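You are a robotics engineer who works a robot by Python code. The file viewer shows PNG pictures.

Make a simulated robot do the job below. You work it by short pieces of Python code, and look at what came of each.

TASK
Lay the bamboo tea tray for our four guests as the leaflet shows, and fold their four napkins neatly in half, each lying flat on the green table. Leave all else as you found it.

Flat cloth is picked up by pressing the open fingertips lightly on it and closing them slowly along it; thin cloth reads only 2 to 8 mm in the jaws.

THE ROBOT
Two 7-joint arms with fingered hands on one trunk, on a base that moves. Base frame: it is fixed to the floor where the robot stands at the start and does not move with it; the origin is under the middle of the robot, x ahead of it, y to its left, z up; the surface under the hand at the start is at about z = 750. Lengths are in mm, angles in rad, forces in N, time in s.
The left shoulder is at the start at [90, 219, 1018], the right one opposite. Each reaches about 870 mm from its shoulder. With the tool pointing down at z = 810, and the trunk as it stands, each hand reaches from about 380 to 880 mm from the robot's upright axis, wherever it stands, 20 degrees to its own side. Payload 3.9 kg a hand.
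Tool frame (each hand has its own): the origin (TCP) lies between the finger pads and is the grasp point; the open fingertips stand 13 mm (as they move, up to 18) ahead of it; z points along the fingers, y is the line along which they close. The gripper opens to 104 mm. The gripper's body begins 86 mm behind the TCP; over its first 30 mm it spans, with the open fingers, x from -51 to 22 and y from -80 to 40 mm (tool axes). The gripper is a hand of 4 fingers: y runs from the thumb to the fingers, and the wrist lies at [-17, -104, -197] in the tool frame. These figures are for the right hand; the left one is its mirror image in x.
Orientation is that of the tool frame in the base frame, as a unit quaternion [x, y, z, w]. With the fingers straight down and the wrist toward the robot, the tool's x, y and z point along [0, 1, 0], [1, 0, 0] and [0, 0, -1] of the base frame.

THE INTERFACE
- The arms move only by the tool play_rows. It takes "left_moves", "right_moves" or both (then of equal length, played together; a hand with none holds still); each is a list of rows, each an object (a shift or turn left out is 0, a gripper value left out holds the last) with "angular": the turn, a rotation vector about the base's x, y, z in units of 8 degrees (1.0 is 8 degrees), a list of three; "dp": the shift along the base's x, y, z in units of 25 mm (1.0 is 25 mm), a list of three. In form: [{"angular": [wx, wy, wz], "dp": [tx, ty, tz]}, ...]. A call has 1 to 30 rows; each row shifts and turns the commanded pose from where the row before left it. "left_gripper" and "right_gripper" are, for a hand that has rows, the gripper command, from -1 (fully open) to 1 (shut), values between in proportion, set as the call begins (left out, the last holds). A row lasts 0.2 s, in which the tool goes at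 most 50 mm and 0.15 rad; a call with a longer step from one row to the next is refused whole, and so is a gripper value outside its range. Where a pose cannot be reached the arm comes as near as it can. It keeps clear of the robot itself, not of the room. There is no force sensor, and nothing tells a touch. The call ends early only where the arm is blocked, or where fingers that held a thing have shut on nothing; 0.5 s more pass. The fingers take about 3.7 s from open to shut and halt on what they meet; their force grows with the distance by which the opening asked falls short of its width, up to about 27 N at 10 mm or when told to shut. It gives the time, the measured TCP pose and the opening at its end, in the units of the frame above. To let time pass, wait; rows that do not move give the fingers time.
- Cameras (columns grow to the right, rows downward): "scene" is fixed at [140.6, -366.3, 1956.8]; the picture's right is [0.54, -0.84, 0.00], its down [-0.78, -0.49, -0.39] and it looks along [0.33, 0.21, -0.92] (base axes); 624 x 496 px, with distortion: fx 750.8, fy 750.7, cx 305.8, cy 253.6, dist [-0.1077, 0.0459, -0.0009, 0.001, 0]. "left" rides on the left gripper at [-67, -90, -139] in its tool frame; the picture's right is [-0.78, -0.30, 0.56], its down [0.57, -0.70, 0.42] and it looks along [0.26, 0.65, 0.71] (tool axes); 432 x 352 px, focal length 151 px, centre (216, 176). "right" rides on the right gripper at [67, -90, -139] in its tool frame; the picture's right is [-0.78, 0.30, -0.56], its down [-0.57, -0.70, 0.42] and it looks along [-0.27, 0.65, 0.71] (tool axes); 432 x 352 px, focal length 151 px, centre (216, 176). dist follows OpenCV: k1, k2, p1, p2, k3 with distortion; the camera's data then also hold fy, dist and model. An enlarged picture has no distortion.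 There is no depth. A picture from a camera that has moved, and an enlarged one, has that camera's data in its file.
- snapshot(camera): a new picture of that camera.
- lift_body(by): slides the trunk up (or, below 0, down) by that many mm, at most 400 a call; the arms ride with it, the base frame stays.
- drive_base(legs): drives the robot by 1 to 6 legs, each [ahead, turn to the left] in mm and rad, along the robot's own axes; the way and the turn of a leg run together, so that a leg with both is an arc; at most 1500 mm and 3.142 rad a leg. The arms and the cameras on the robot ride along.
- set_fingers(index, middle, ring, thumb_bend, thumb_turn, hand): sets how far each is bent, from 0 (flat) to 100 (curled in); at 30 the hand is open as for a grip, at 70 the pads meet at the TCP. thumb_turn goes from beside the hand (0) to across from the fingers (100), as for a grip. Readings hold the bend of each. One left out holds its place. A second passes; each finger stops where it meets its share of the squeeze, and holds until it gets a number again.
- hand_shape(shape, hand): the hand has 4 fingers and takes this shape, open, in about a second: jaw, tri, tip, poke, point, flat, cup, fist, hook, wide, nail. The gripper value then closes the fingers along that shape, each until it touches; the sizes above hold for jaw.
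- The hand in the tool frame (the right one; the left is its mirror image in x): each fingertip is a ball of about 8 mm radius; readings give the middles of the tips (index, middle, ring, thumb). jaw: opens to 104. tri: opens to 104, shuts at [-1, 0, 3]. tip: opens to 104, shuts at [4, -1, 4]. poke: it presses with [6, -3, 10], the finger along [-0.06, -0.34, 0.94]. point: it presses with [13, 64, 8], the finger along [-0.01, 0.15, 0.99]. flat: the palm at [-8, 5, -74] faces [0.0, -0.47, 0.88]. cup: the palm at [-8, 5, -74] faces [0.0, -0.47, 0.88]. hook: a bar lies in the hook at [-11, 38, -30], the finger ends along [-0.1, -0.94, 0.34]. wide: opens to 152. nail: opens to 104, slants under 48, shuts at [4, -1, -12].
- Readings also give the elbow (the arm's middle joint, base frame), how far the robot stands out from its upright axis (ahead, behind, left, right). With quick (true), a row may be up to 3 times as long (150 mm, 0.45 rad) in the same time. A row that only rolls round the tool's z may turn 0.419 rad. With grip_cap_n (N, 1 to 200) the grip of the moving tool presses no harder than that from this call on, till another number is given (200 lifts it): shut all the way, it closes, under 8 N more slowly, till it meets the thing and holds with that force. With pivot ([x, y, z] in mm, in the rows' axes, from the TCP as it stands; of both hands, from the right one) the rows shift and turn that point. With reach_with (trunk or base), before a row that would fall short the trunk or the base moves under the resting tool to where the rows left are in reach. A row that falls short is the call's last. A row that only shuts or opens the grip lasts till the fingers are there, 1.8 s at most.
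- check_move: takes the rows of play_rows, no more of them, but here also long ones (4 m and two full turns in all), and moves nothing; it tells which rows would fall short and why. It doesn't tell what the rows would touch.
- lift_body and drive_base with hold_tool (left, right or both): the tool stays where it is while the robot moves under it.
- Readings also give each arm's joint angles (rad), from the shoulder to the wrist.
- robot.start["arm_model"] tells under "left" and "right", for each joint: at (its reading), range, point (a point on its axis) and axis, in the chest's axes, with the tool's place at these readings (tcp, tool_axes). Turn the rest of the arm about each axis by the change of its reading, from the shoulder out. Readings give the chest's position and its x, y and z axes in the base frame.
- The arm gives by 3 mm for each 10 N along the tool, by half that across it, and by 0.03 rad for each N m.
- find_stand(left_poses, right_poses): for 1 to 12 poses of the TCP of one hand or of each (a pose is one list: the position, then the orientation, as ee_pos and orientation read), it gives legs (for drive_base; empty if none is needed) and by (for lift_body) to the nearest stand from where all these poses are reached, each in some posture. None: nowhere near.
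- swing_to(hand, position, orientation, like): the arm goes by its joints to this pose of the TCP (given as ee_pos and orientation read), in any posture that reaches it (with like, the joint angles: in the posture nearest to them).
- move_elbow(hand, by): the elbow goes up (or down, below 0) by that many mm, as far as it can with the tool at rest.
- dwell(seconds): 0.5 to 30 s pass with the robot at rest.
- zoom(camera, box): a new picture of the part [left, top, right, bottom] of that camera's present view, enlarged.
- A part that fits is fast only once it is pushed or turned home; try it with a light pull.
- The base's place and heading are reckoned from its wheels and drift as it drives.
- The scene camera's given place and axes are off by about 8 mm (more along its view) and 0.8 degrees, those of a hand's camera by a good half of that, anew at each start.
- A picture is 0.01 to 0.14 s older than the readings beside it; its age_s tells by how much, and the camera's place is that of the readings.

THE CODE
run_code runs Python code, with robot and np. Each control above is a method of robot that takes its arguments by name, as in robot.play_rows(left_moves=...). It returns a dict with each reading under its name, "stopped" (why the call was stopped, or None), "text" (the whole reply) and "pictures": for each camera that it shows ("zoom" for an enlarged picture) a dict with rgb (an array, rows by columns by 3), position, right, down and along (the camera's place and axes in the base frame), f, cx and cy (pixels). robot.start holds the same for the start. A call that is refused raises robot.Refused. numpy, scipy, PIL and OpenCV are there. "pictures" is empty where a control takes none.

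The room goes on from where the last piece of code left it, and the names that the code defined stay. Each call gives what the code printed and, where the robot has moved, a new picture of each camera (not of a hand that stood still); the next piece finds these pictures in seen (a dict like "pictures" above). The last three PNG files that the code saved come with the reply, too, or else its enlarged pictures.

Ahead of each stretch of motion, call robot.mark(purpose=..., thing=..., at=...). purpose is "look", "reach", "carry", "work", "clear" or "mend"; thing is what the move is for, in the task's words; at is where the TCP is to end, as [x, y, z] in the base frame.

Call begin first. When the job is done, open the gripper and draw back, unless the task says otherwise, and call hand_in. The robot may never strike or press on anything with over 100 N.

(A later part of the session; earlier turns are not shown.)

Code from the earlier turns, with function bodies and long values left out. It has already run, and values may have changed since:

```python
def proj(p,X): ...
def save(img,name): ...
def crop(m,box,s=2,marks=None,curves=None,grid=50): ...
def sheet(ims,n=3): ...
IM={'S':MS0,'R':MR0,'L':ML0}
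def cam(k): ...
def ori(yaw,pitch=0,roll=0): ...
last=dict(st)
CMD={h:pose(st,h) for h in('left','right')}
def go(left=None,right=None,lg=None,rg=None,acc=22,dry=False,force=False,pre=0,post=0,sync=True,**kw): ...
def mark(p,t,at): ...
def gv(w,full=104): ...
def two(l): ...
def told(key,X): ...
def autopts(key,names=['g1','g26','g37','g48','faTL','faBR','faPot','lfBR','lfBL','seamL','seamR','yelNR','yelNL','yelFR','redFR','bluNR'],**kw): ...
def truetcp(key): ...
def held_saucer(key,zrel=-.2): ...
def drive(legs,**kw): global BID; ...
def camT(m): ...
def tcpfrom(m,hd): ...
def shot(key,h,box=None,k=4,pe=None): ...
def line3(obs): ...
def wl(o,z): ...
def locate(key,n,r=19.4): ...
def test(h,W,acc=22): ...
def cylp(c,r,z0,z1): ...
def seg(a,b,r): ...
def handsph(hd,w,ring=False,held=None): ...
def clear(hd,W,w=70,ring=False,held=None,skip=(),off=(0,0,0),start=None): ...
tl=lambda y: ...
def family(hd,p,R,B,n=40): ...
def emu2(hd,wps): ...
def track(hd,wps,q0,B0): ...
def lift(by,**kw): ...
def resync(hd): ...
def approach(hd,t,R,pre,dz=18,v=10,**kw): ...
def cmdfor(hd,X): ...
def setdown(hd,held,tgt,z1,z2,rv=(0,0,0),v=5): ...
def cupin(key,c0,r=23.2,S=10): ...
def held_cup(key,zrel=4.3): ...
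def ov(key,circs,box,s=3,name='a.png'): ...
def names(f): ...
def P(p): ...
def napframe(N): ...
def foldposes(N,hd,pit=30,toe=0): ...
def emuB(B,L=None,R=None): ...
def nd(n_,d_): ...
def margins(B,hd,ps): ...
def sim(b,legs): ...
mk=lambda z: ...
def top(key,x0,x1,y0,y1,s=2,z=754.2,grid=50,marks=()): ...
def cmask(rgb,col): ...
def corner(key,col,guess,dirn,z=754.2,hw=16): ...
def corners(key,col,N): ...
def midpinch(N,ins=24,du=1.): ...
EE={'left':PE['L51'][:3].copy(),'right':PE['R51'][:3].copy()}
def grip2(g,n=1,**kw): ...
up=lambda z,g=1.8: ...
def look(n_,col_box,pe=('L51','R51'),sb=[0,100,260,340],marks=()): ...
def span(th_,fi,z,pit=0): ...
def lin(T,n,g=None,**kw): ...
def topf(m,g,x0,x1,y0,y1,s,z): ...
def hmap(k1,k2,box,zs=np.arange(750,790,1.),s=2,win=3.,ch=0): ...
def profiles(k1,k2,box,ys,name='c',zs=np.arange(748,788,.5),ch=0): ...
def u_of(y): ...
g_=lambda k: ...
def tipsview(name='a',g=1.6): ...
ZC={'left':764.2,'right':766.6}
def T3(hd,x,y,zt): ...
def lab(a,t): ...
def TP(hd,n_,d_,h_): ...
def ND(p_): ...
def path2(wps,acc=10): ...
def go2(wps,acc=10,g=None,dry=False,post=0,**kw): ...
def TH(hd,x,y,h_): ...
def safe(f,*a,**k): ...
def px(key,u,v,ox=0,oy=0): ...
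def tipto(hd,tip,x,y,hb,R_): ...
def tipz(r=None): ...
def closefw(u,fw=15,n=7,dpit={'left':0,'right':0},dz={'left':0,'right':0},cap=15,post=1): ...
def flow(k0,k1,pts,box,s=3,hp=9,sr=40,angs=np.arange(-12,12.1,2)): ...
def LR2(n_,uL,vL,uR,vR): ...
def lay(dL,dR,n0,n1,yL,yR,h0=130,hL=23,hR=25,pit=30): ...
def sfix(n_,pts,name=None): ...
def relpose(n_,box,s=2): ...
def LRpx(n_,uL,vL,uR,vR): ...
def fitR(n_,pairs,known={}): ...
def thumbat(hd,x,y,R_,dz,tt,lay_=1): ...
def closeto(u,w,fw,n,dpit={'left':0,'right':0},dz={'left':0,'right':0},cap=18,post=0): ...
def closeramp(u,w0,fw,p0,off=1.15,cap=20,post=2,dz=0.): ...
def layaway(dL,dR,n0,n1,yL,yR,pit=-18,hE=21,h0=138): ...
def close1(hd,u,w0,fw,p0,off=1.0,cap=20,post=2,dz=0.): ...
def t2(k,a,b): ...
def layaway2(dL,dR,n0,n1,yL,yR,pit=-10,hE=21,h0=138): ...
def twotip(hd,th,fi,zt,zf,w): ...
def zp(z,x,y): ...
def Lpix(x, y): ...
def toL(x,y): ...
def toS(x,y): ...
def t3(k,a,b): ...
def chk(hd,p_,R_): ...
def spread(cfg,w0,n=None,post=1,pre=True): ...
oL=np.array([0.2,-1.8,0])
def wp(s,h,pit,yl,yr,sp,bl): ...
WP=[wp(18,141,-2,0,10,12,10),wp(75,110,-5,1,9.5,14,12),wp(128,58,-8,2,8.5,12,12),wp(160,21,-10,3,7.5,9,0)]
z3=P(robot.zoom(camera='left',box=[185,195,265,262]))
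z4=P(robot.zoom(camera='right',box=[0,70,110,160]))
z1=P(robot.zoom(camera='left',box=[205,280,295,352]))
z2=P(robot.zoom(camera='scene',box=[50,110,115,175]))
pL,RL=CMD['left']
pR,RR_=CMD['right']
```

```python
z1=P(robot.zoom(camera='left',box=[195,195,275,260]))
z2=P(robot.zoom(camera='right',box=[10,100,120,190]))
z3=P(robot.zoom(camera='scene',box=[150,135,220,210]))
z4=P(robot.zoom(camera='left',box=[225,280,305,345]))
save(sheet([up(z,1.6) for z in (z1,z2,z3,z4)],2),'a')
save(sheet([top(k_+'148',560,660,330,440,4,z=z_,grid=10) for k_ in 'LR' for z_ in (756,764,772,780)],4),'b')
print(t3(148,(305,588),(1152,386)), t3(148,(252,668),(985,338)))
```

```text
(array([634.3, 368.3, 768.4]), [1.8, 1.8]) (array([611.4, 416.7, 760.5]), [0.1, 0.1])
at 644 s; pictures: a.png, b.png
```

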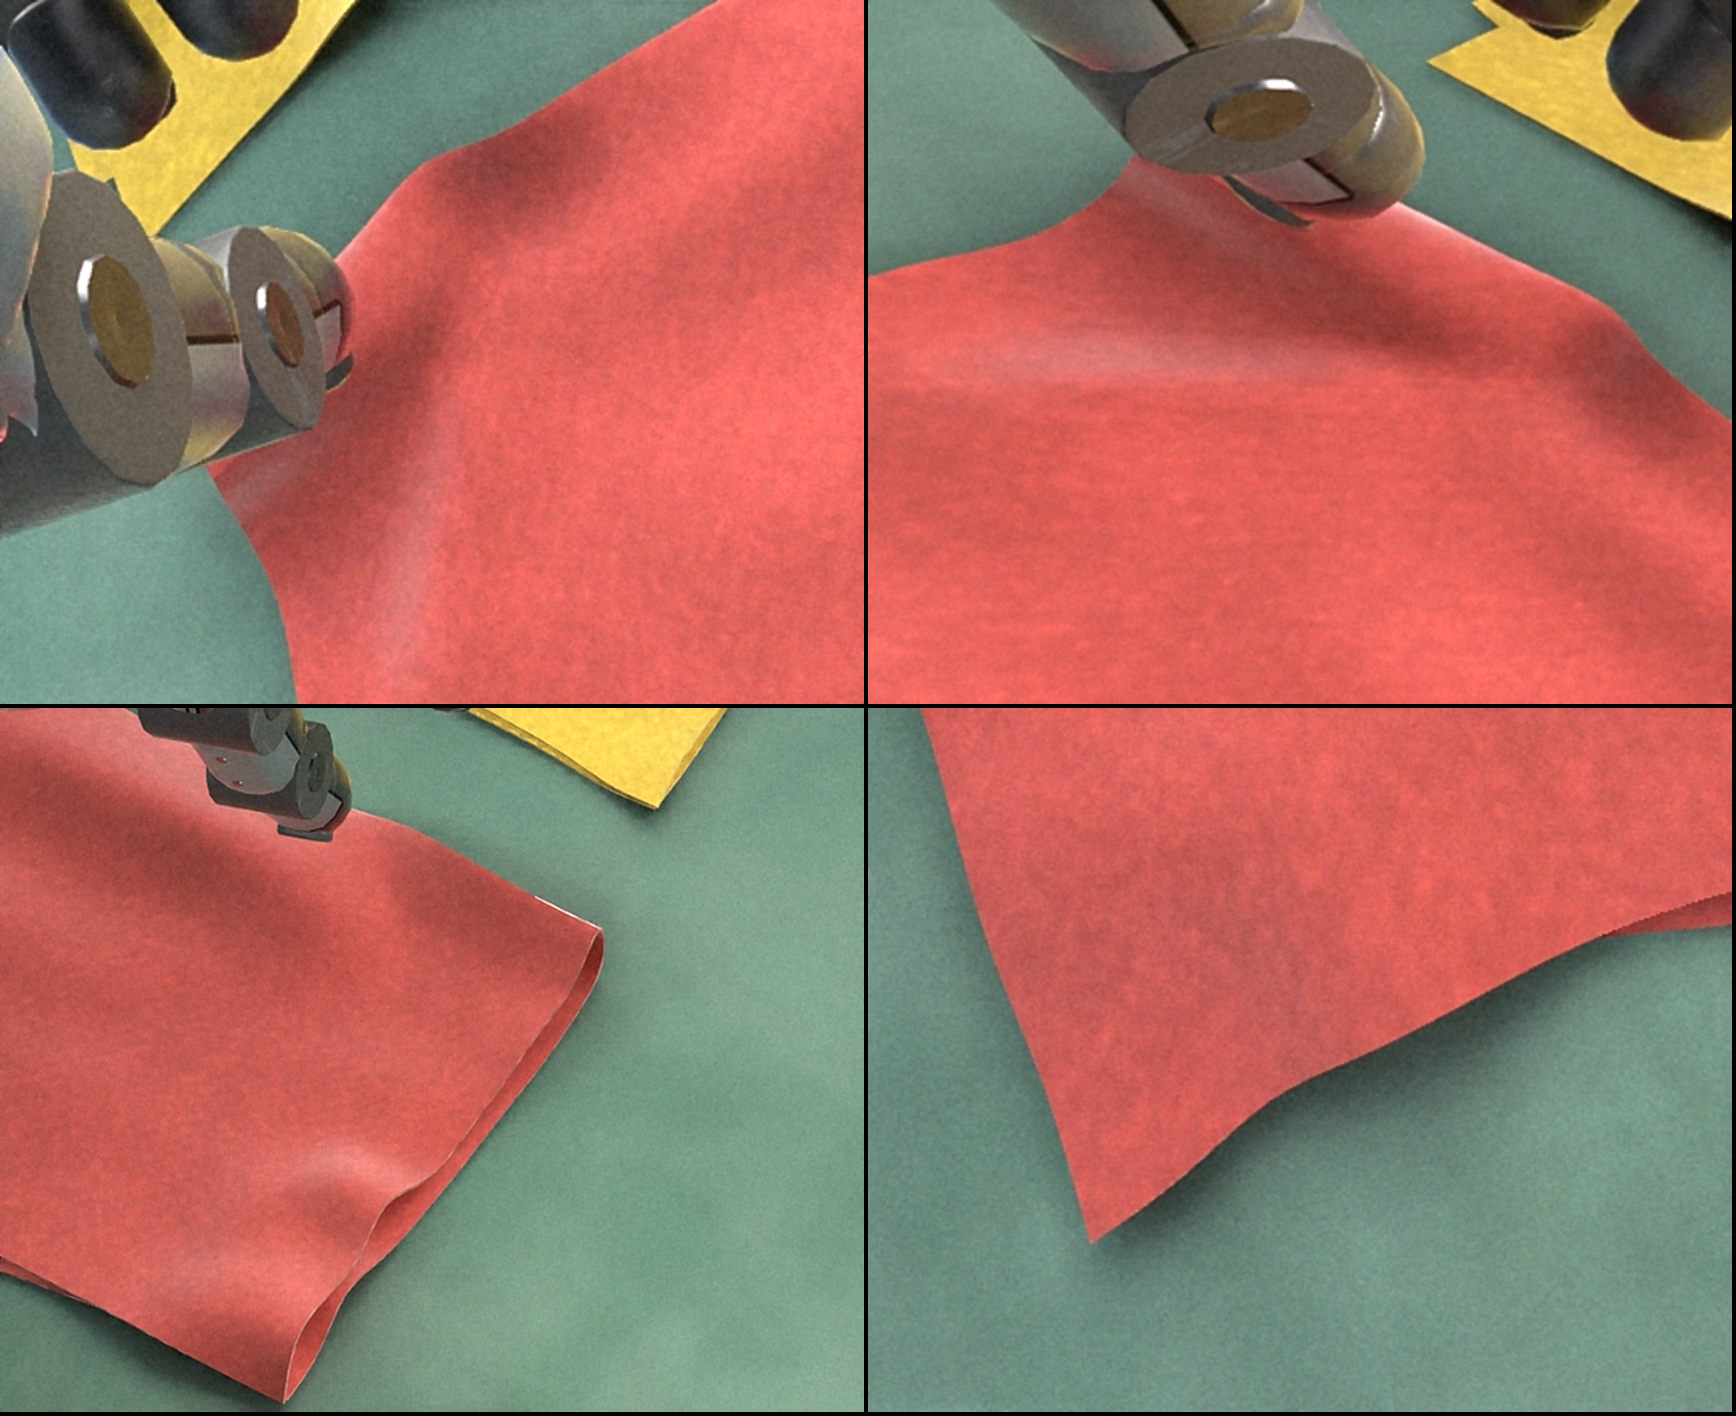

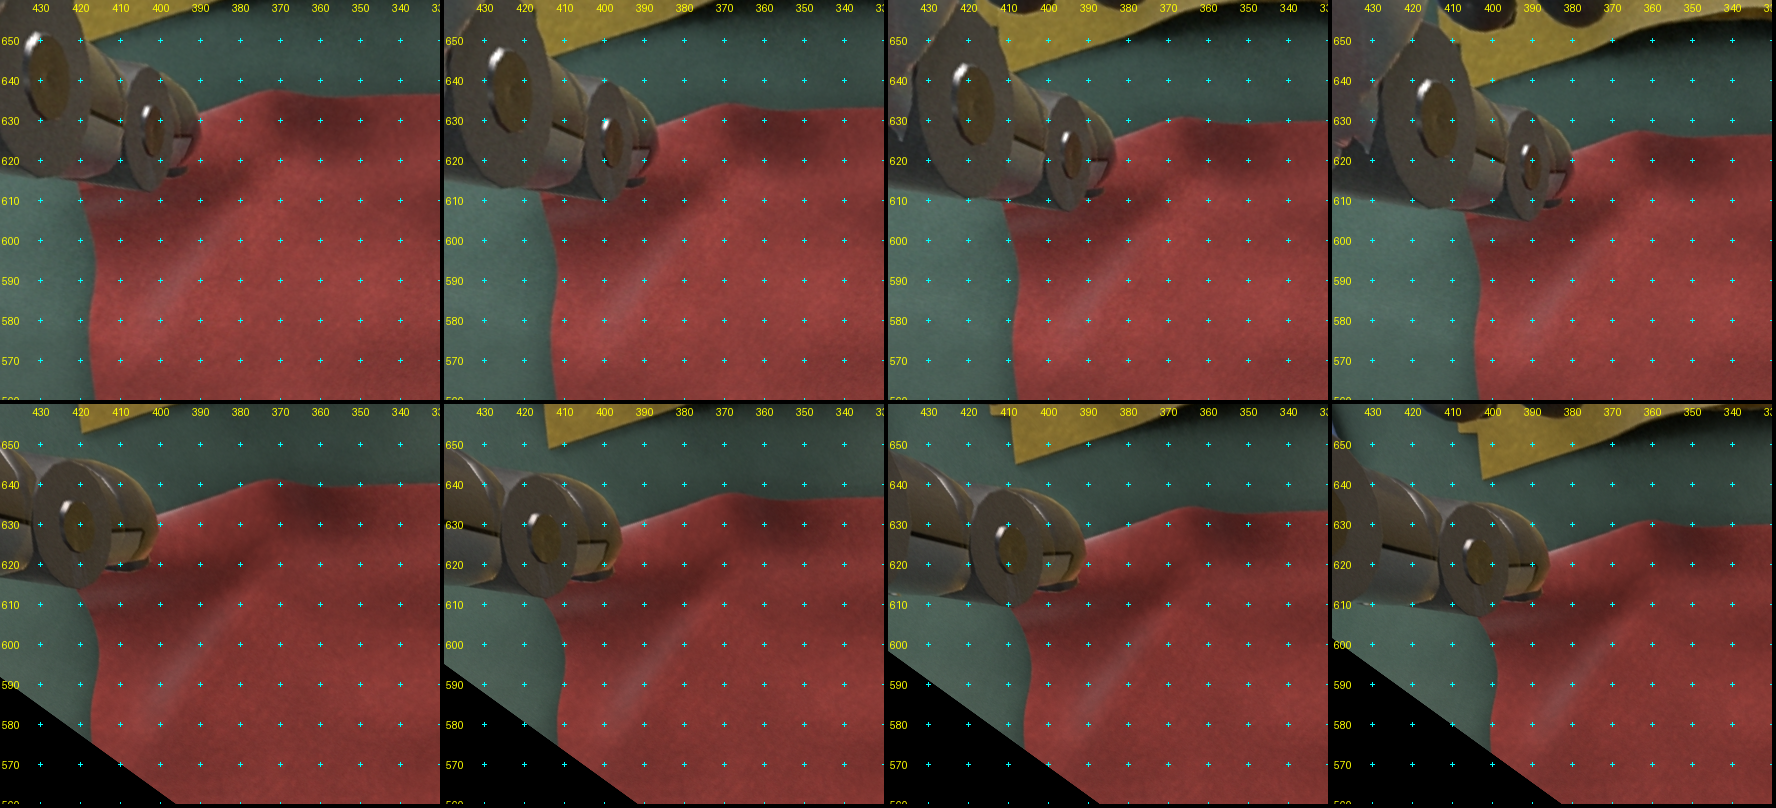

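```python
pL,RL=CMD['left'];pR,RR_=CMD['right']
tR=TH('right',560,105,205);tL=TH('left',545,430,75)
go(left=[(tL,ori(5,8),16,0)],right=[(pR+[-10,-12,60],ori(6,0),24,25),(tR,ori(0,8),28,0)],dry=True)
mark('clear','red napkin',tR)
safe(go,left=[(tL,ori(5,8),16,0)],right=[(pR+[-10,-12,60],ori(6,0),24,25),(tR,ori(0,8),28,0)],rg=-1,post=1)
look(149,(450,690,140,460),pe=('L92','R92'),sb=[0,60,230,260])
z1=P(robot.zoom(camera='scene',box=[50,85,140,175]))
z2=P(robot.zoom(camera='scene',box=[55,90,215,215]))
save(sheet([up(z,1.5) for z in (z1,z2)],2),'c')
```

```text
9 rows: every row is in reach
10 rows
t=646.0 stopped=None
 left [555.4 434.6 826.8] yaw 5.3 err [ 0.8  1.  -0.7] rot [-1. -2.  5.] gap 20.6 bend [ 62.  63.  95.  62. 100.] elbow [ 335.  725. 1186.] q [1.35, 0.82, -1.98, 2.05, 0.21, -1.14, 2.07]
 right [570.2 108.1 958.5] yaw 0.3 err [ 1.2 -0.8 -0.2] rot [-3.  1.  4.] gap 96.1 bend [31. 30. 95. 35. 98.] elbow [174.  10. 929.] q [-0.11, 0.36, -0.07, 2.44, 0.08, -1.54, 0.42] 
 base [47.4, 318.1, 0.172] chest [54.0, 318.6, 1201.3]
at 654 s; pictures: scene, right, left, a.png, b.png, c.png
```

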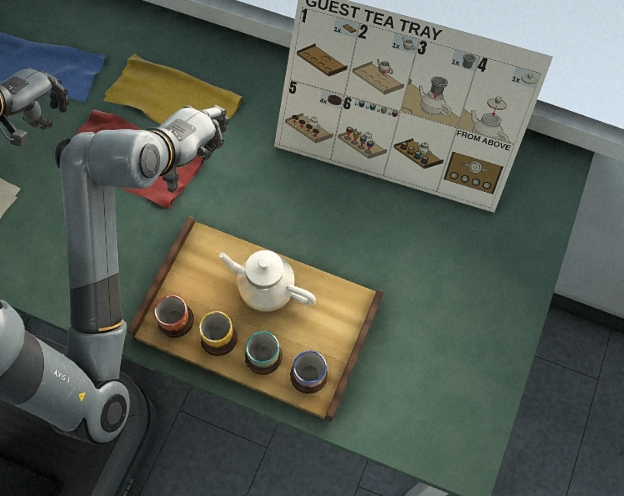

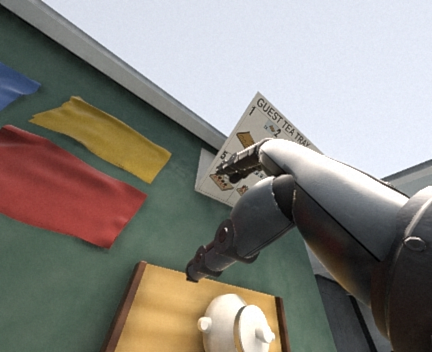

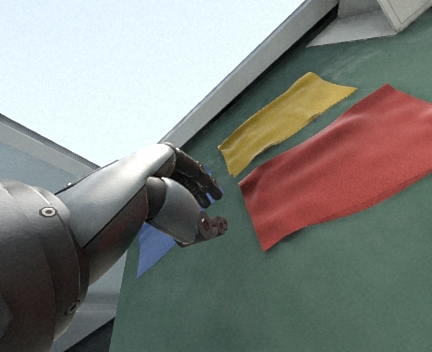

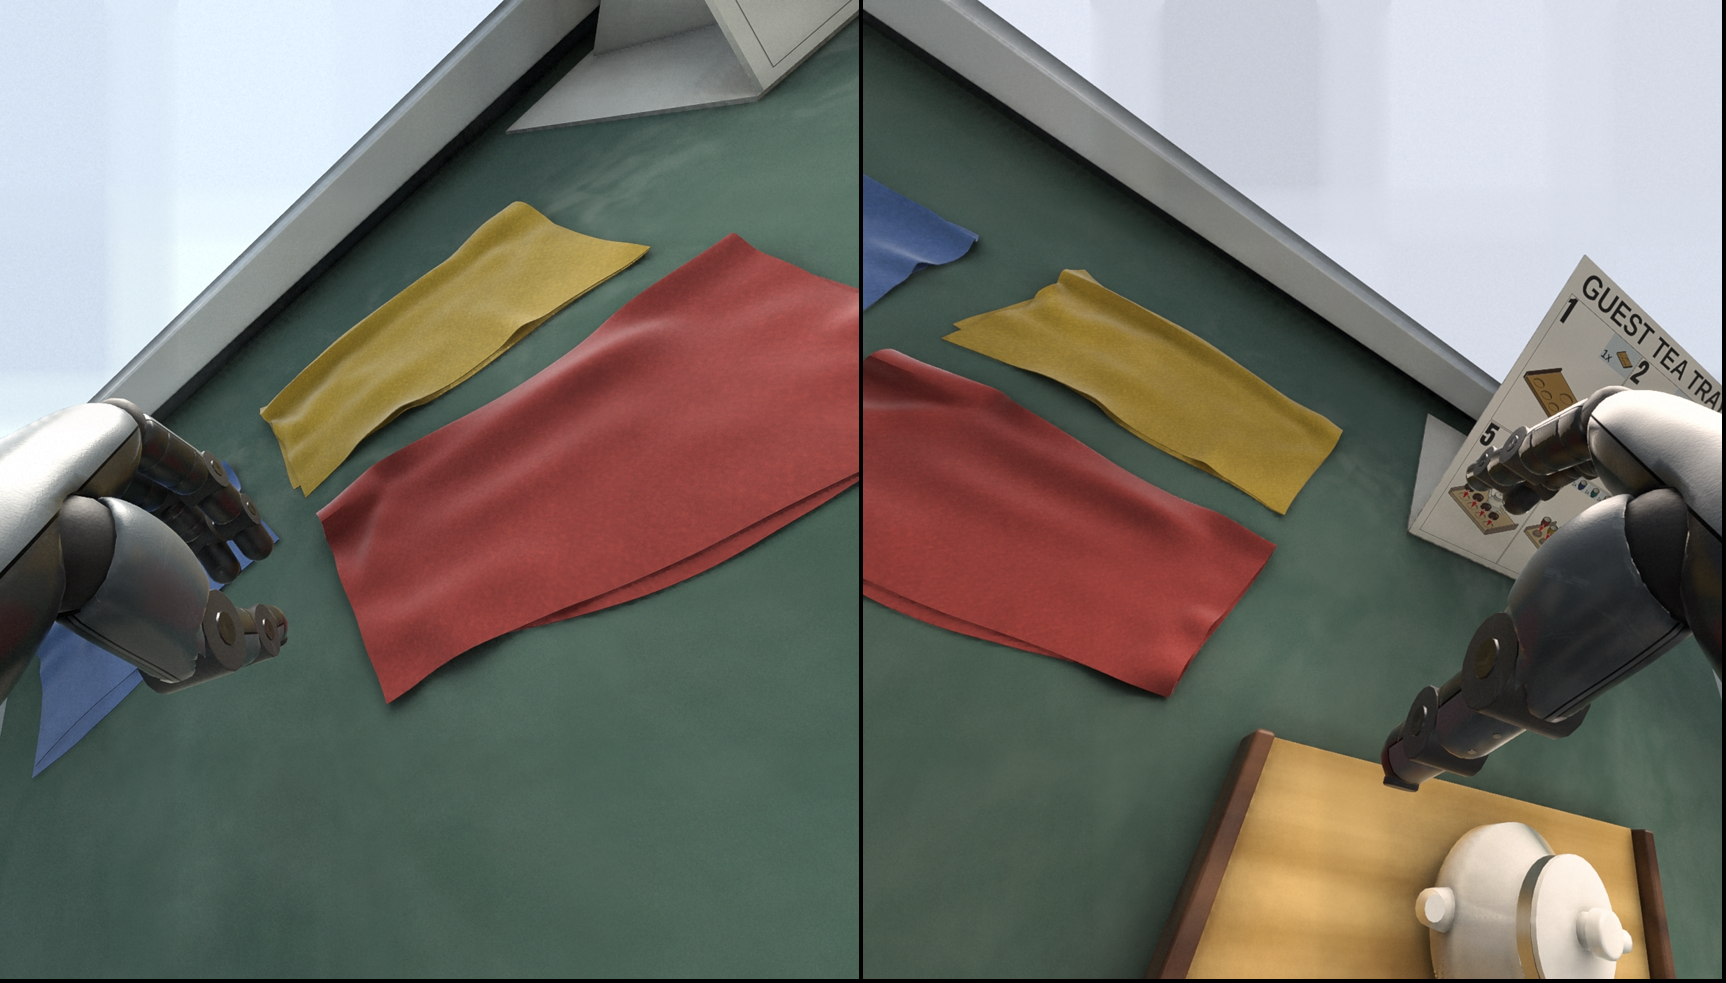

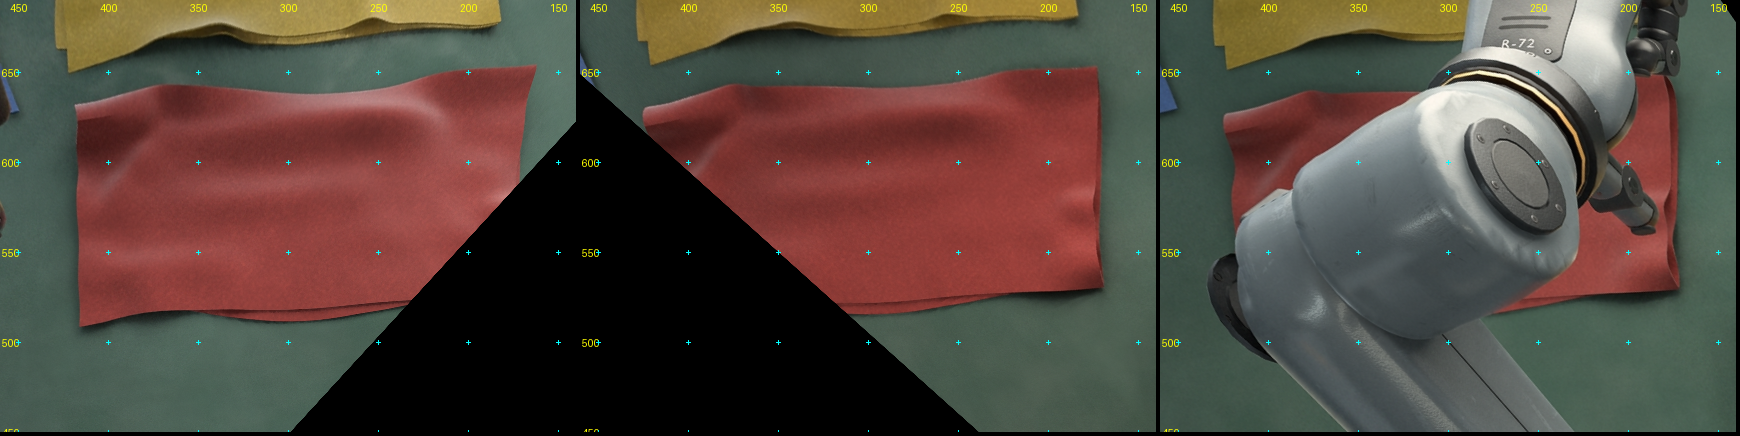

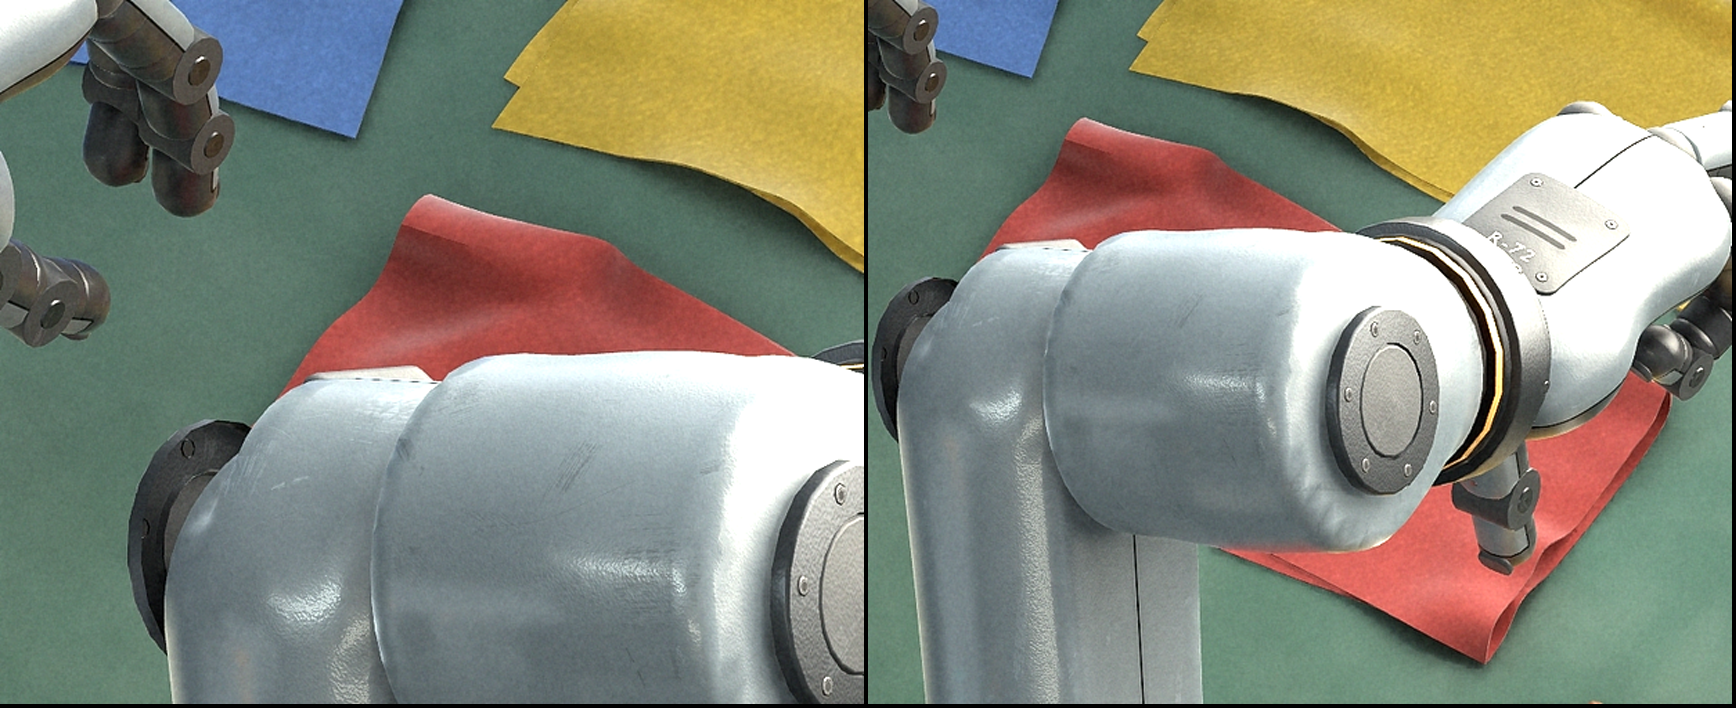

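```python
print('left fold end',t3(149,(317,514),(872,351)),'kink',t3(149,(376,463),(1000,389)),'right fold end',t3(149,(735,234),(1275,545)),'yellow corner',t3(149,(305,496),(943,338)), t3(149,(650,247),(1284,514)))
tt=np.array(last['left_fingertips'])[3];print(tt,ZC)
Rd=ori(3,15)
a=thumbat('left',543,400,Rd,-.8,tt,2)+oL;b=a+u_of(2)*14
print(a,b,(Rd.apply(np.array(last['left_fingertips']))+a-oL+EE['left']).round(1))
go(left=[(a+[0,0,18],Rd,14,8),(a,Rd,6,0)],dry=True)
```

```text
left fold end (array([614. , 411.9, 772.8]), [0.2, 0.2]) kink (array([639. , 369.5, 761.5]), [1.9, 1.9]) right fold end (array([643.2, 173.5, 766.3]), [2.4, 2.4]) yellow corner (array([657.9, 424.6, 748.5]), [0.6, 0.6]) (array([679.1, 183.4, 755.9]), [1.7, 1.7])
[  0.  -19.6   3.3] {'left': 764.2, 'right': 766.6}
[570.9 402.7 771.5] [584.8 403.2 771.5] [[580.5 394.1 774.8]
 [578.5 414.  774.6]
 [538.5 429.5 823.4]
 [543.  400.  764.9]]
7 rows: every row is in reach
at 656 s; pictures: scene
```

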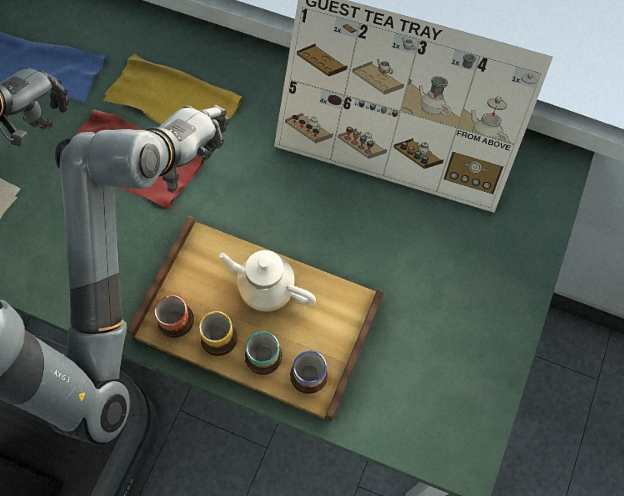

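```python
tL=TH('left',520,610,62)
mark('look','red napkin',tL)
safe(go,left=[(tL,ori(-18,14),30,0)],post=1)
shot('L150','left',pe='L92')
m=cam('L150');print(m['position'])
uv=proj(m,np.array([[505,416,756],[630,420,756],[560,416,756]],float))/4;print(uv)
c=uv[2];z1=P(robot.zoom(camera='left',box=[int(max(uv[:,0].min()-25,0)),int(max(uv[:,1].min()-25,0)),int(min(uv[:,0].max()+25,432)),int(min(uv[:,1].max()+25,352))]))
save(up(z1,2.4),'a')
save(top('L150',490,660,370,450,7,grid=10),'b')
```

```text
8 rows
t=658.4 stopped=None
 left [529.7 615.6 813.5] yaw -17.9 err [ 0.1  2.  -1. ] rot [-1. -1.  2.] gap 20.6 bend [ 62.  63.  95.  62. 100.] elbow [ 180.  831. 1201.] q [1.01, 1.43, -1.82, 1.89, -0.79, -0.27, 2.29]
 right [570.4 108.2 958.6] yaw 0.3 err [ 1.4 -0.7 -0.1] rot [-2.  2.  4.] gap 96.1 bend [31. 30. 95. 35. 98.] elbow [176.  10. 927.] q [-0.1, 0.36, -0.07, 2.44, 0.08, -1.55, 0.42] 
 base [47.4, 318.1, 0.172] chest [54.1, 318.4, 1199.6]
[384.  582.2 934.3]
[[351.8 130.3]
 [279.2 124.4]
 [312.9 126.3]]
at 661 s; pictures: scene, left, a.png, b.png
```

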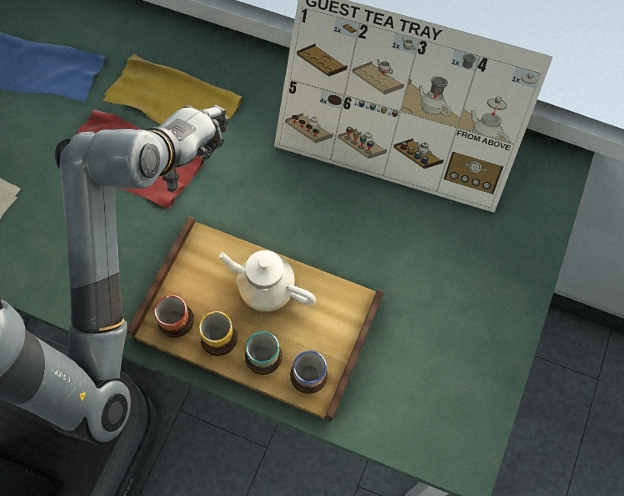

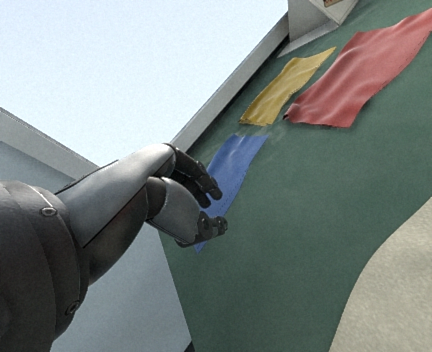

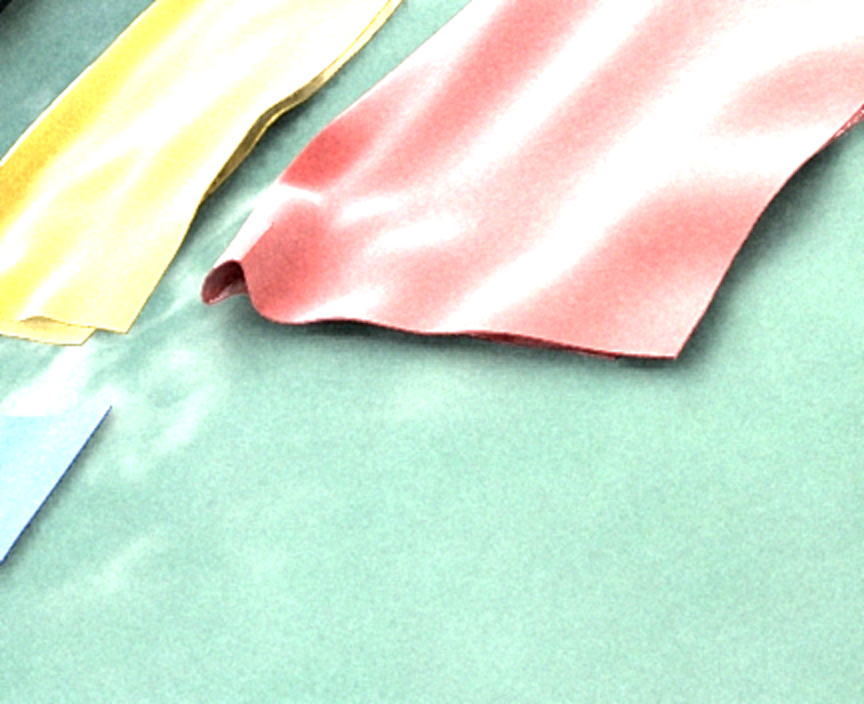

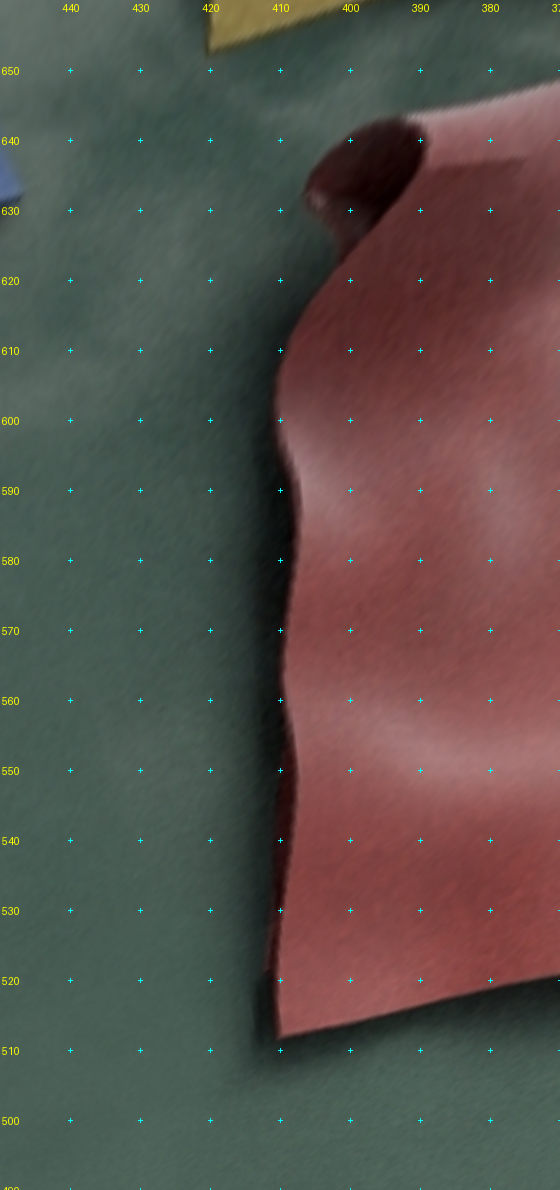

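```python
z1=P(robot.zoom(camera='left',box=[262,98,322,138]))
z2=P(robot.zoom(camera='left',box=[305,105,365,145]))
z3=P(robot.zoom(camera='scene',box=[75,100,125,135]))
z4=P(robot.zoom(camera='right',box=[0,110,60,160]))
save(sheet([up(z1,1.3),up(z2,1.3),up(z3,1.5),up(z4,1.5)],2),'a')
# crest crease end in the left view now vs scene / earlier left view
shot('S150','scene',[0,60,230,260]);shot('R150','right',pe='R92')
save(sheet([top(k_,590,660,370,440,6,z=z_,grid=10) for z_ in (765,771,777) for k_ in ('L150','L149','S150','R150')],4),'b')
```

```text
at 668 s; pictures: a.png, b.png
```

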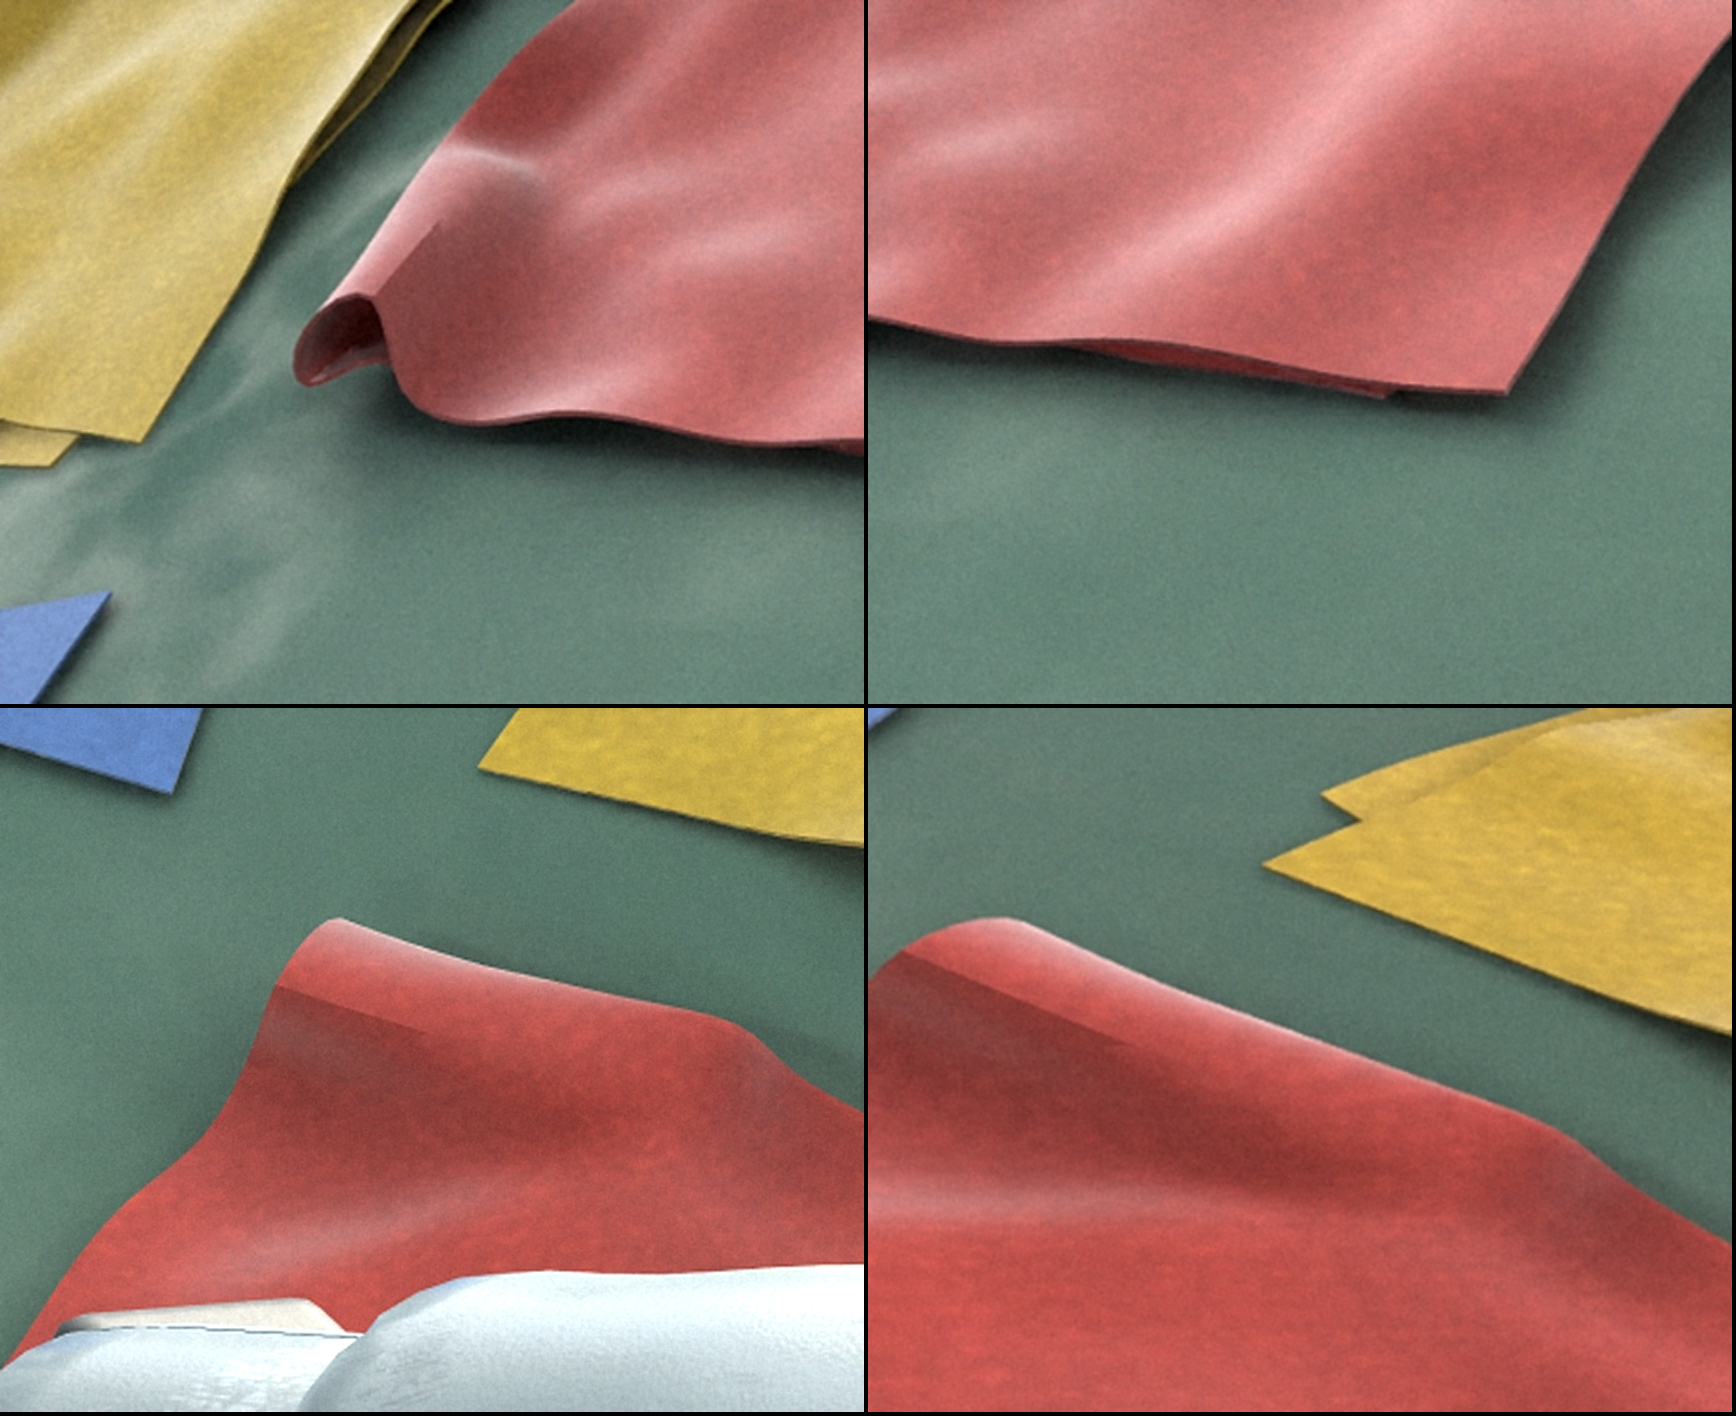

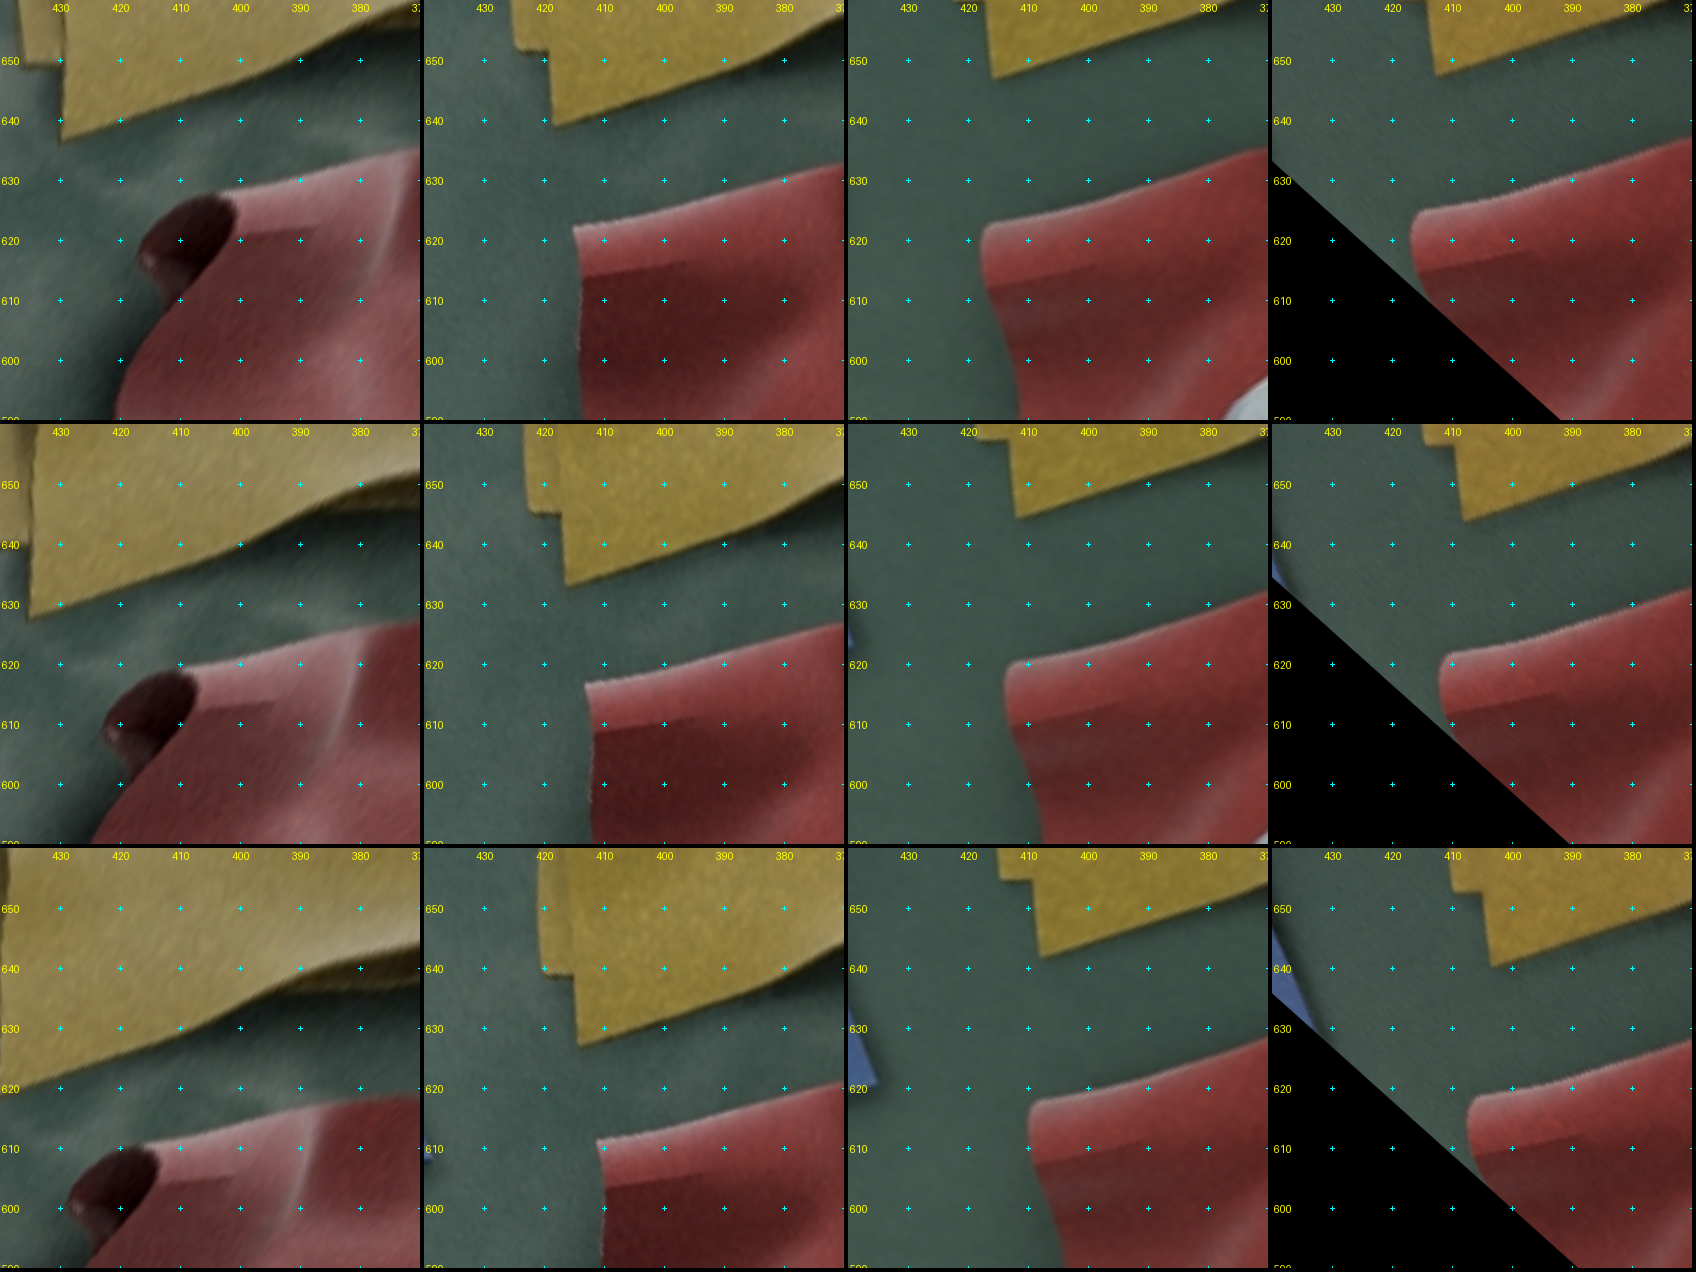

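```python
tL=TH('left',470,640,235)
mark('clear','napkins',tL)
safe(go,left=[(tL,ori(-12,8),22,0)],lg=-1,post=6)
shot('L151','left',pe='L92');shot('R151','right',pe='R92');shot('S151','scene')
save(crop(IM['L151'],[400,0,1728,1408],1,grid=0),'a')
save(sheet([top('L151',230,830,130,760,1.5),top('S151',230,830,-330,760,1.)],2),'b')
save(crop(IM['S151'],[0,0,2496,1984],.7,grid=0),'c')
```

```text
15 rows
t=670.7 stopped=None
 left [479.6 644.4 987.4] yaw -11.9 err [ 0.   0.8 -0.1] rot [-0. -6.  2.] gap 95.6 bend [31. 30. 95. 36. 97.] elbow [  57.  825. 1292.] q [1.77, 1.97, -2.24, 2.52, 0.62, -0.47, 1.03]
 right [570.1 108.4 958.8] yaw 0.3 err [ 1.1 -0.5  0.1] rot [-3.  1.  4.] gap 96.1 bend [31. 30. 95. 35. 98.] elbow [175.  10. 928.] q [-0.1, 0.36, -0.07, 2.44, 0.08, -1.55, 0.42] 
 base [47.4, 318.1, 0.172] chest [53.7, 318.6, 1201.1]
at 678 s; pictures: scene, left, a.png, c.png
```

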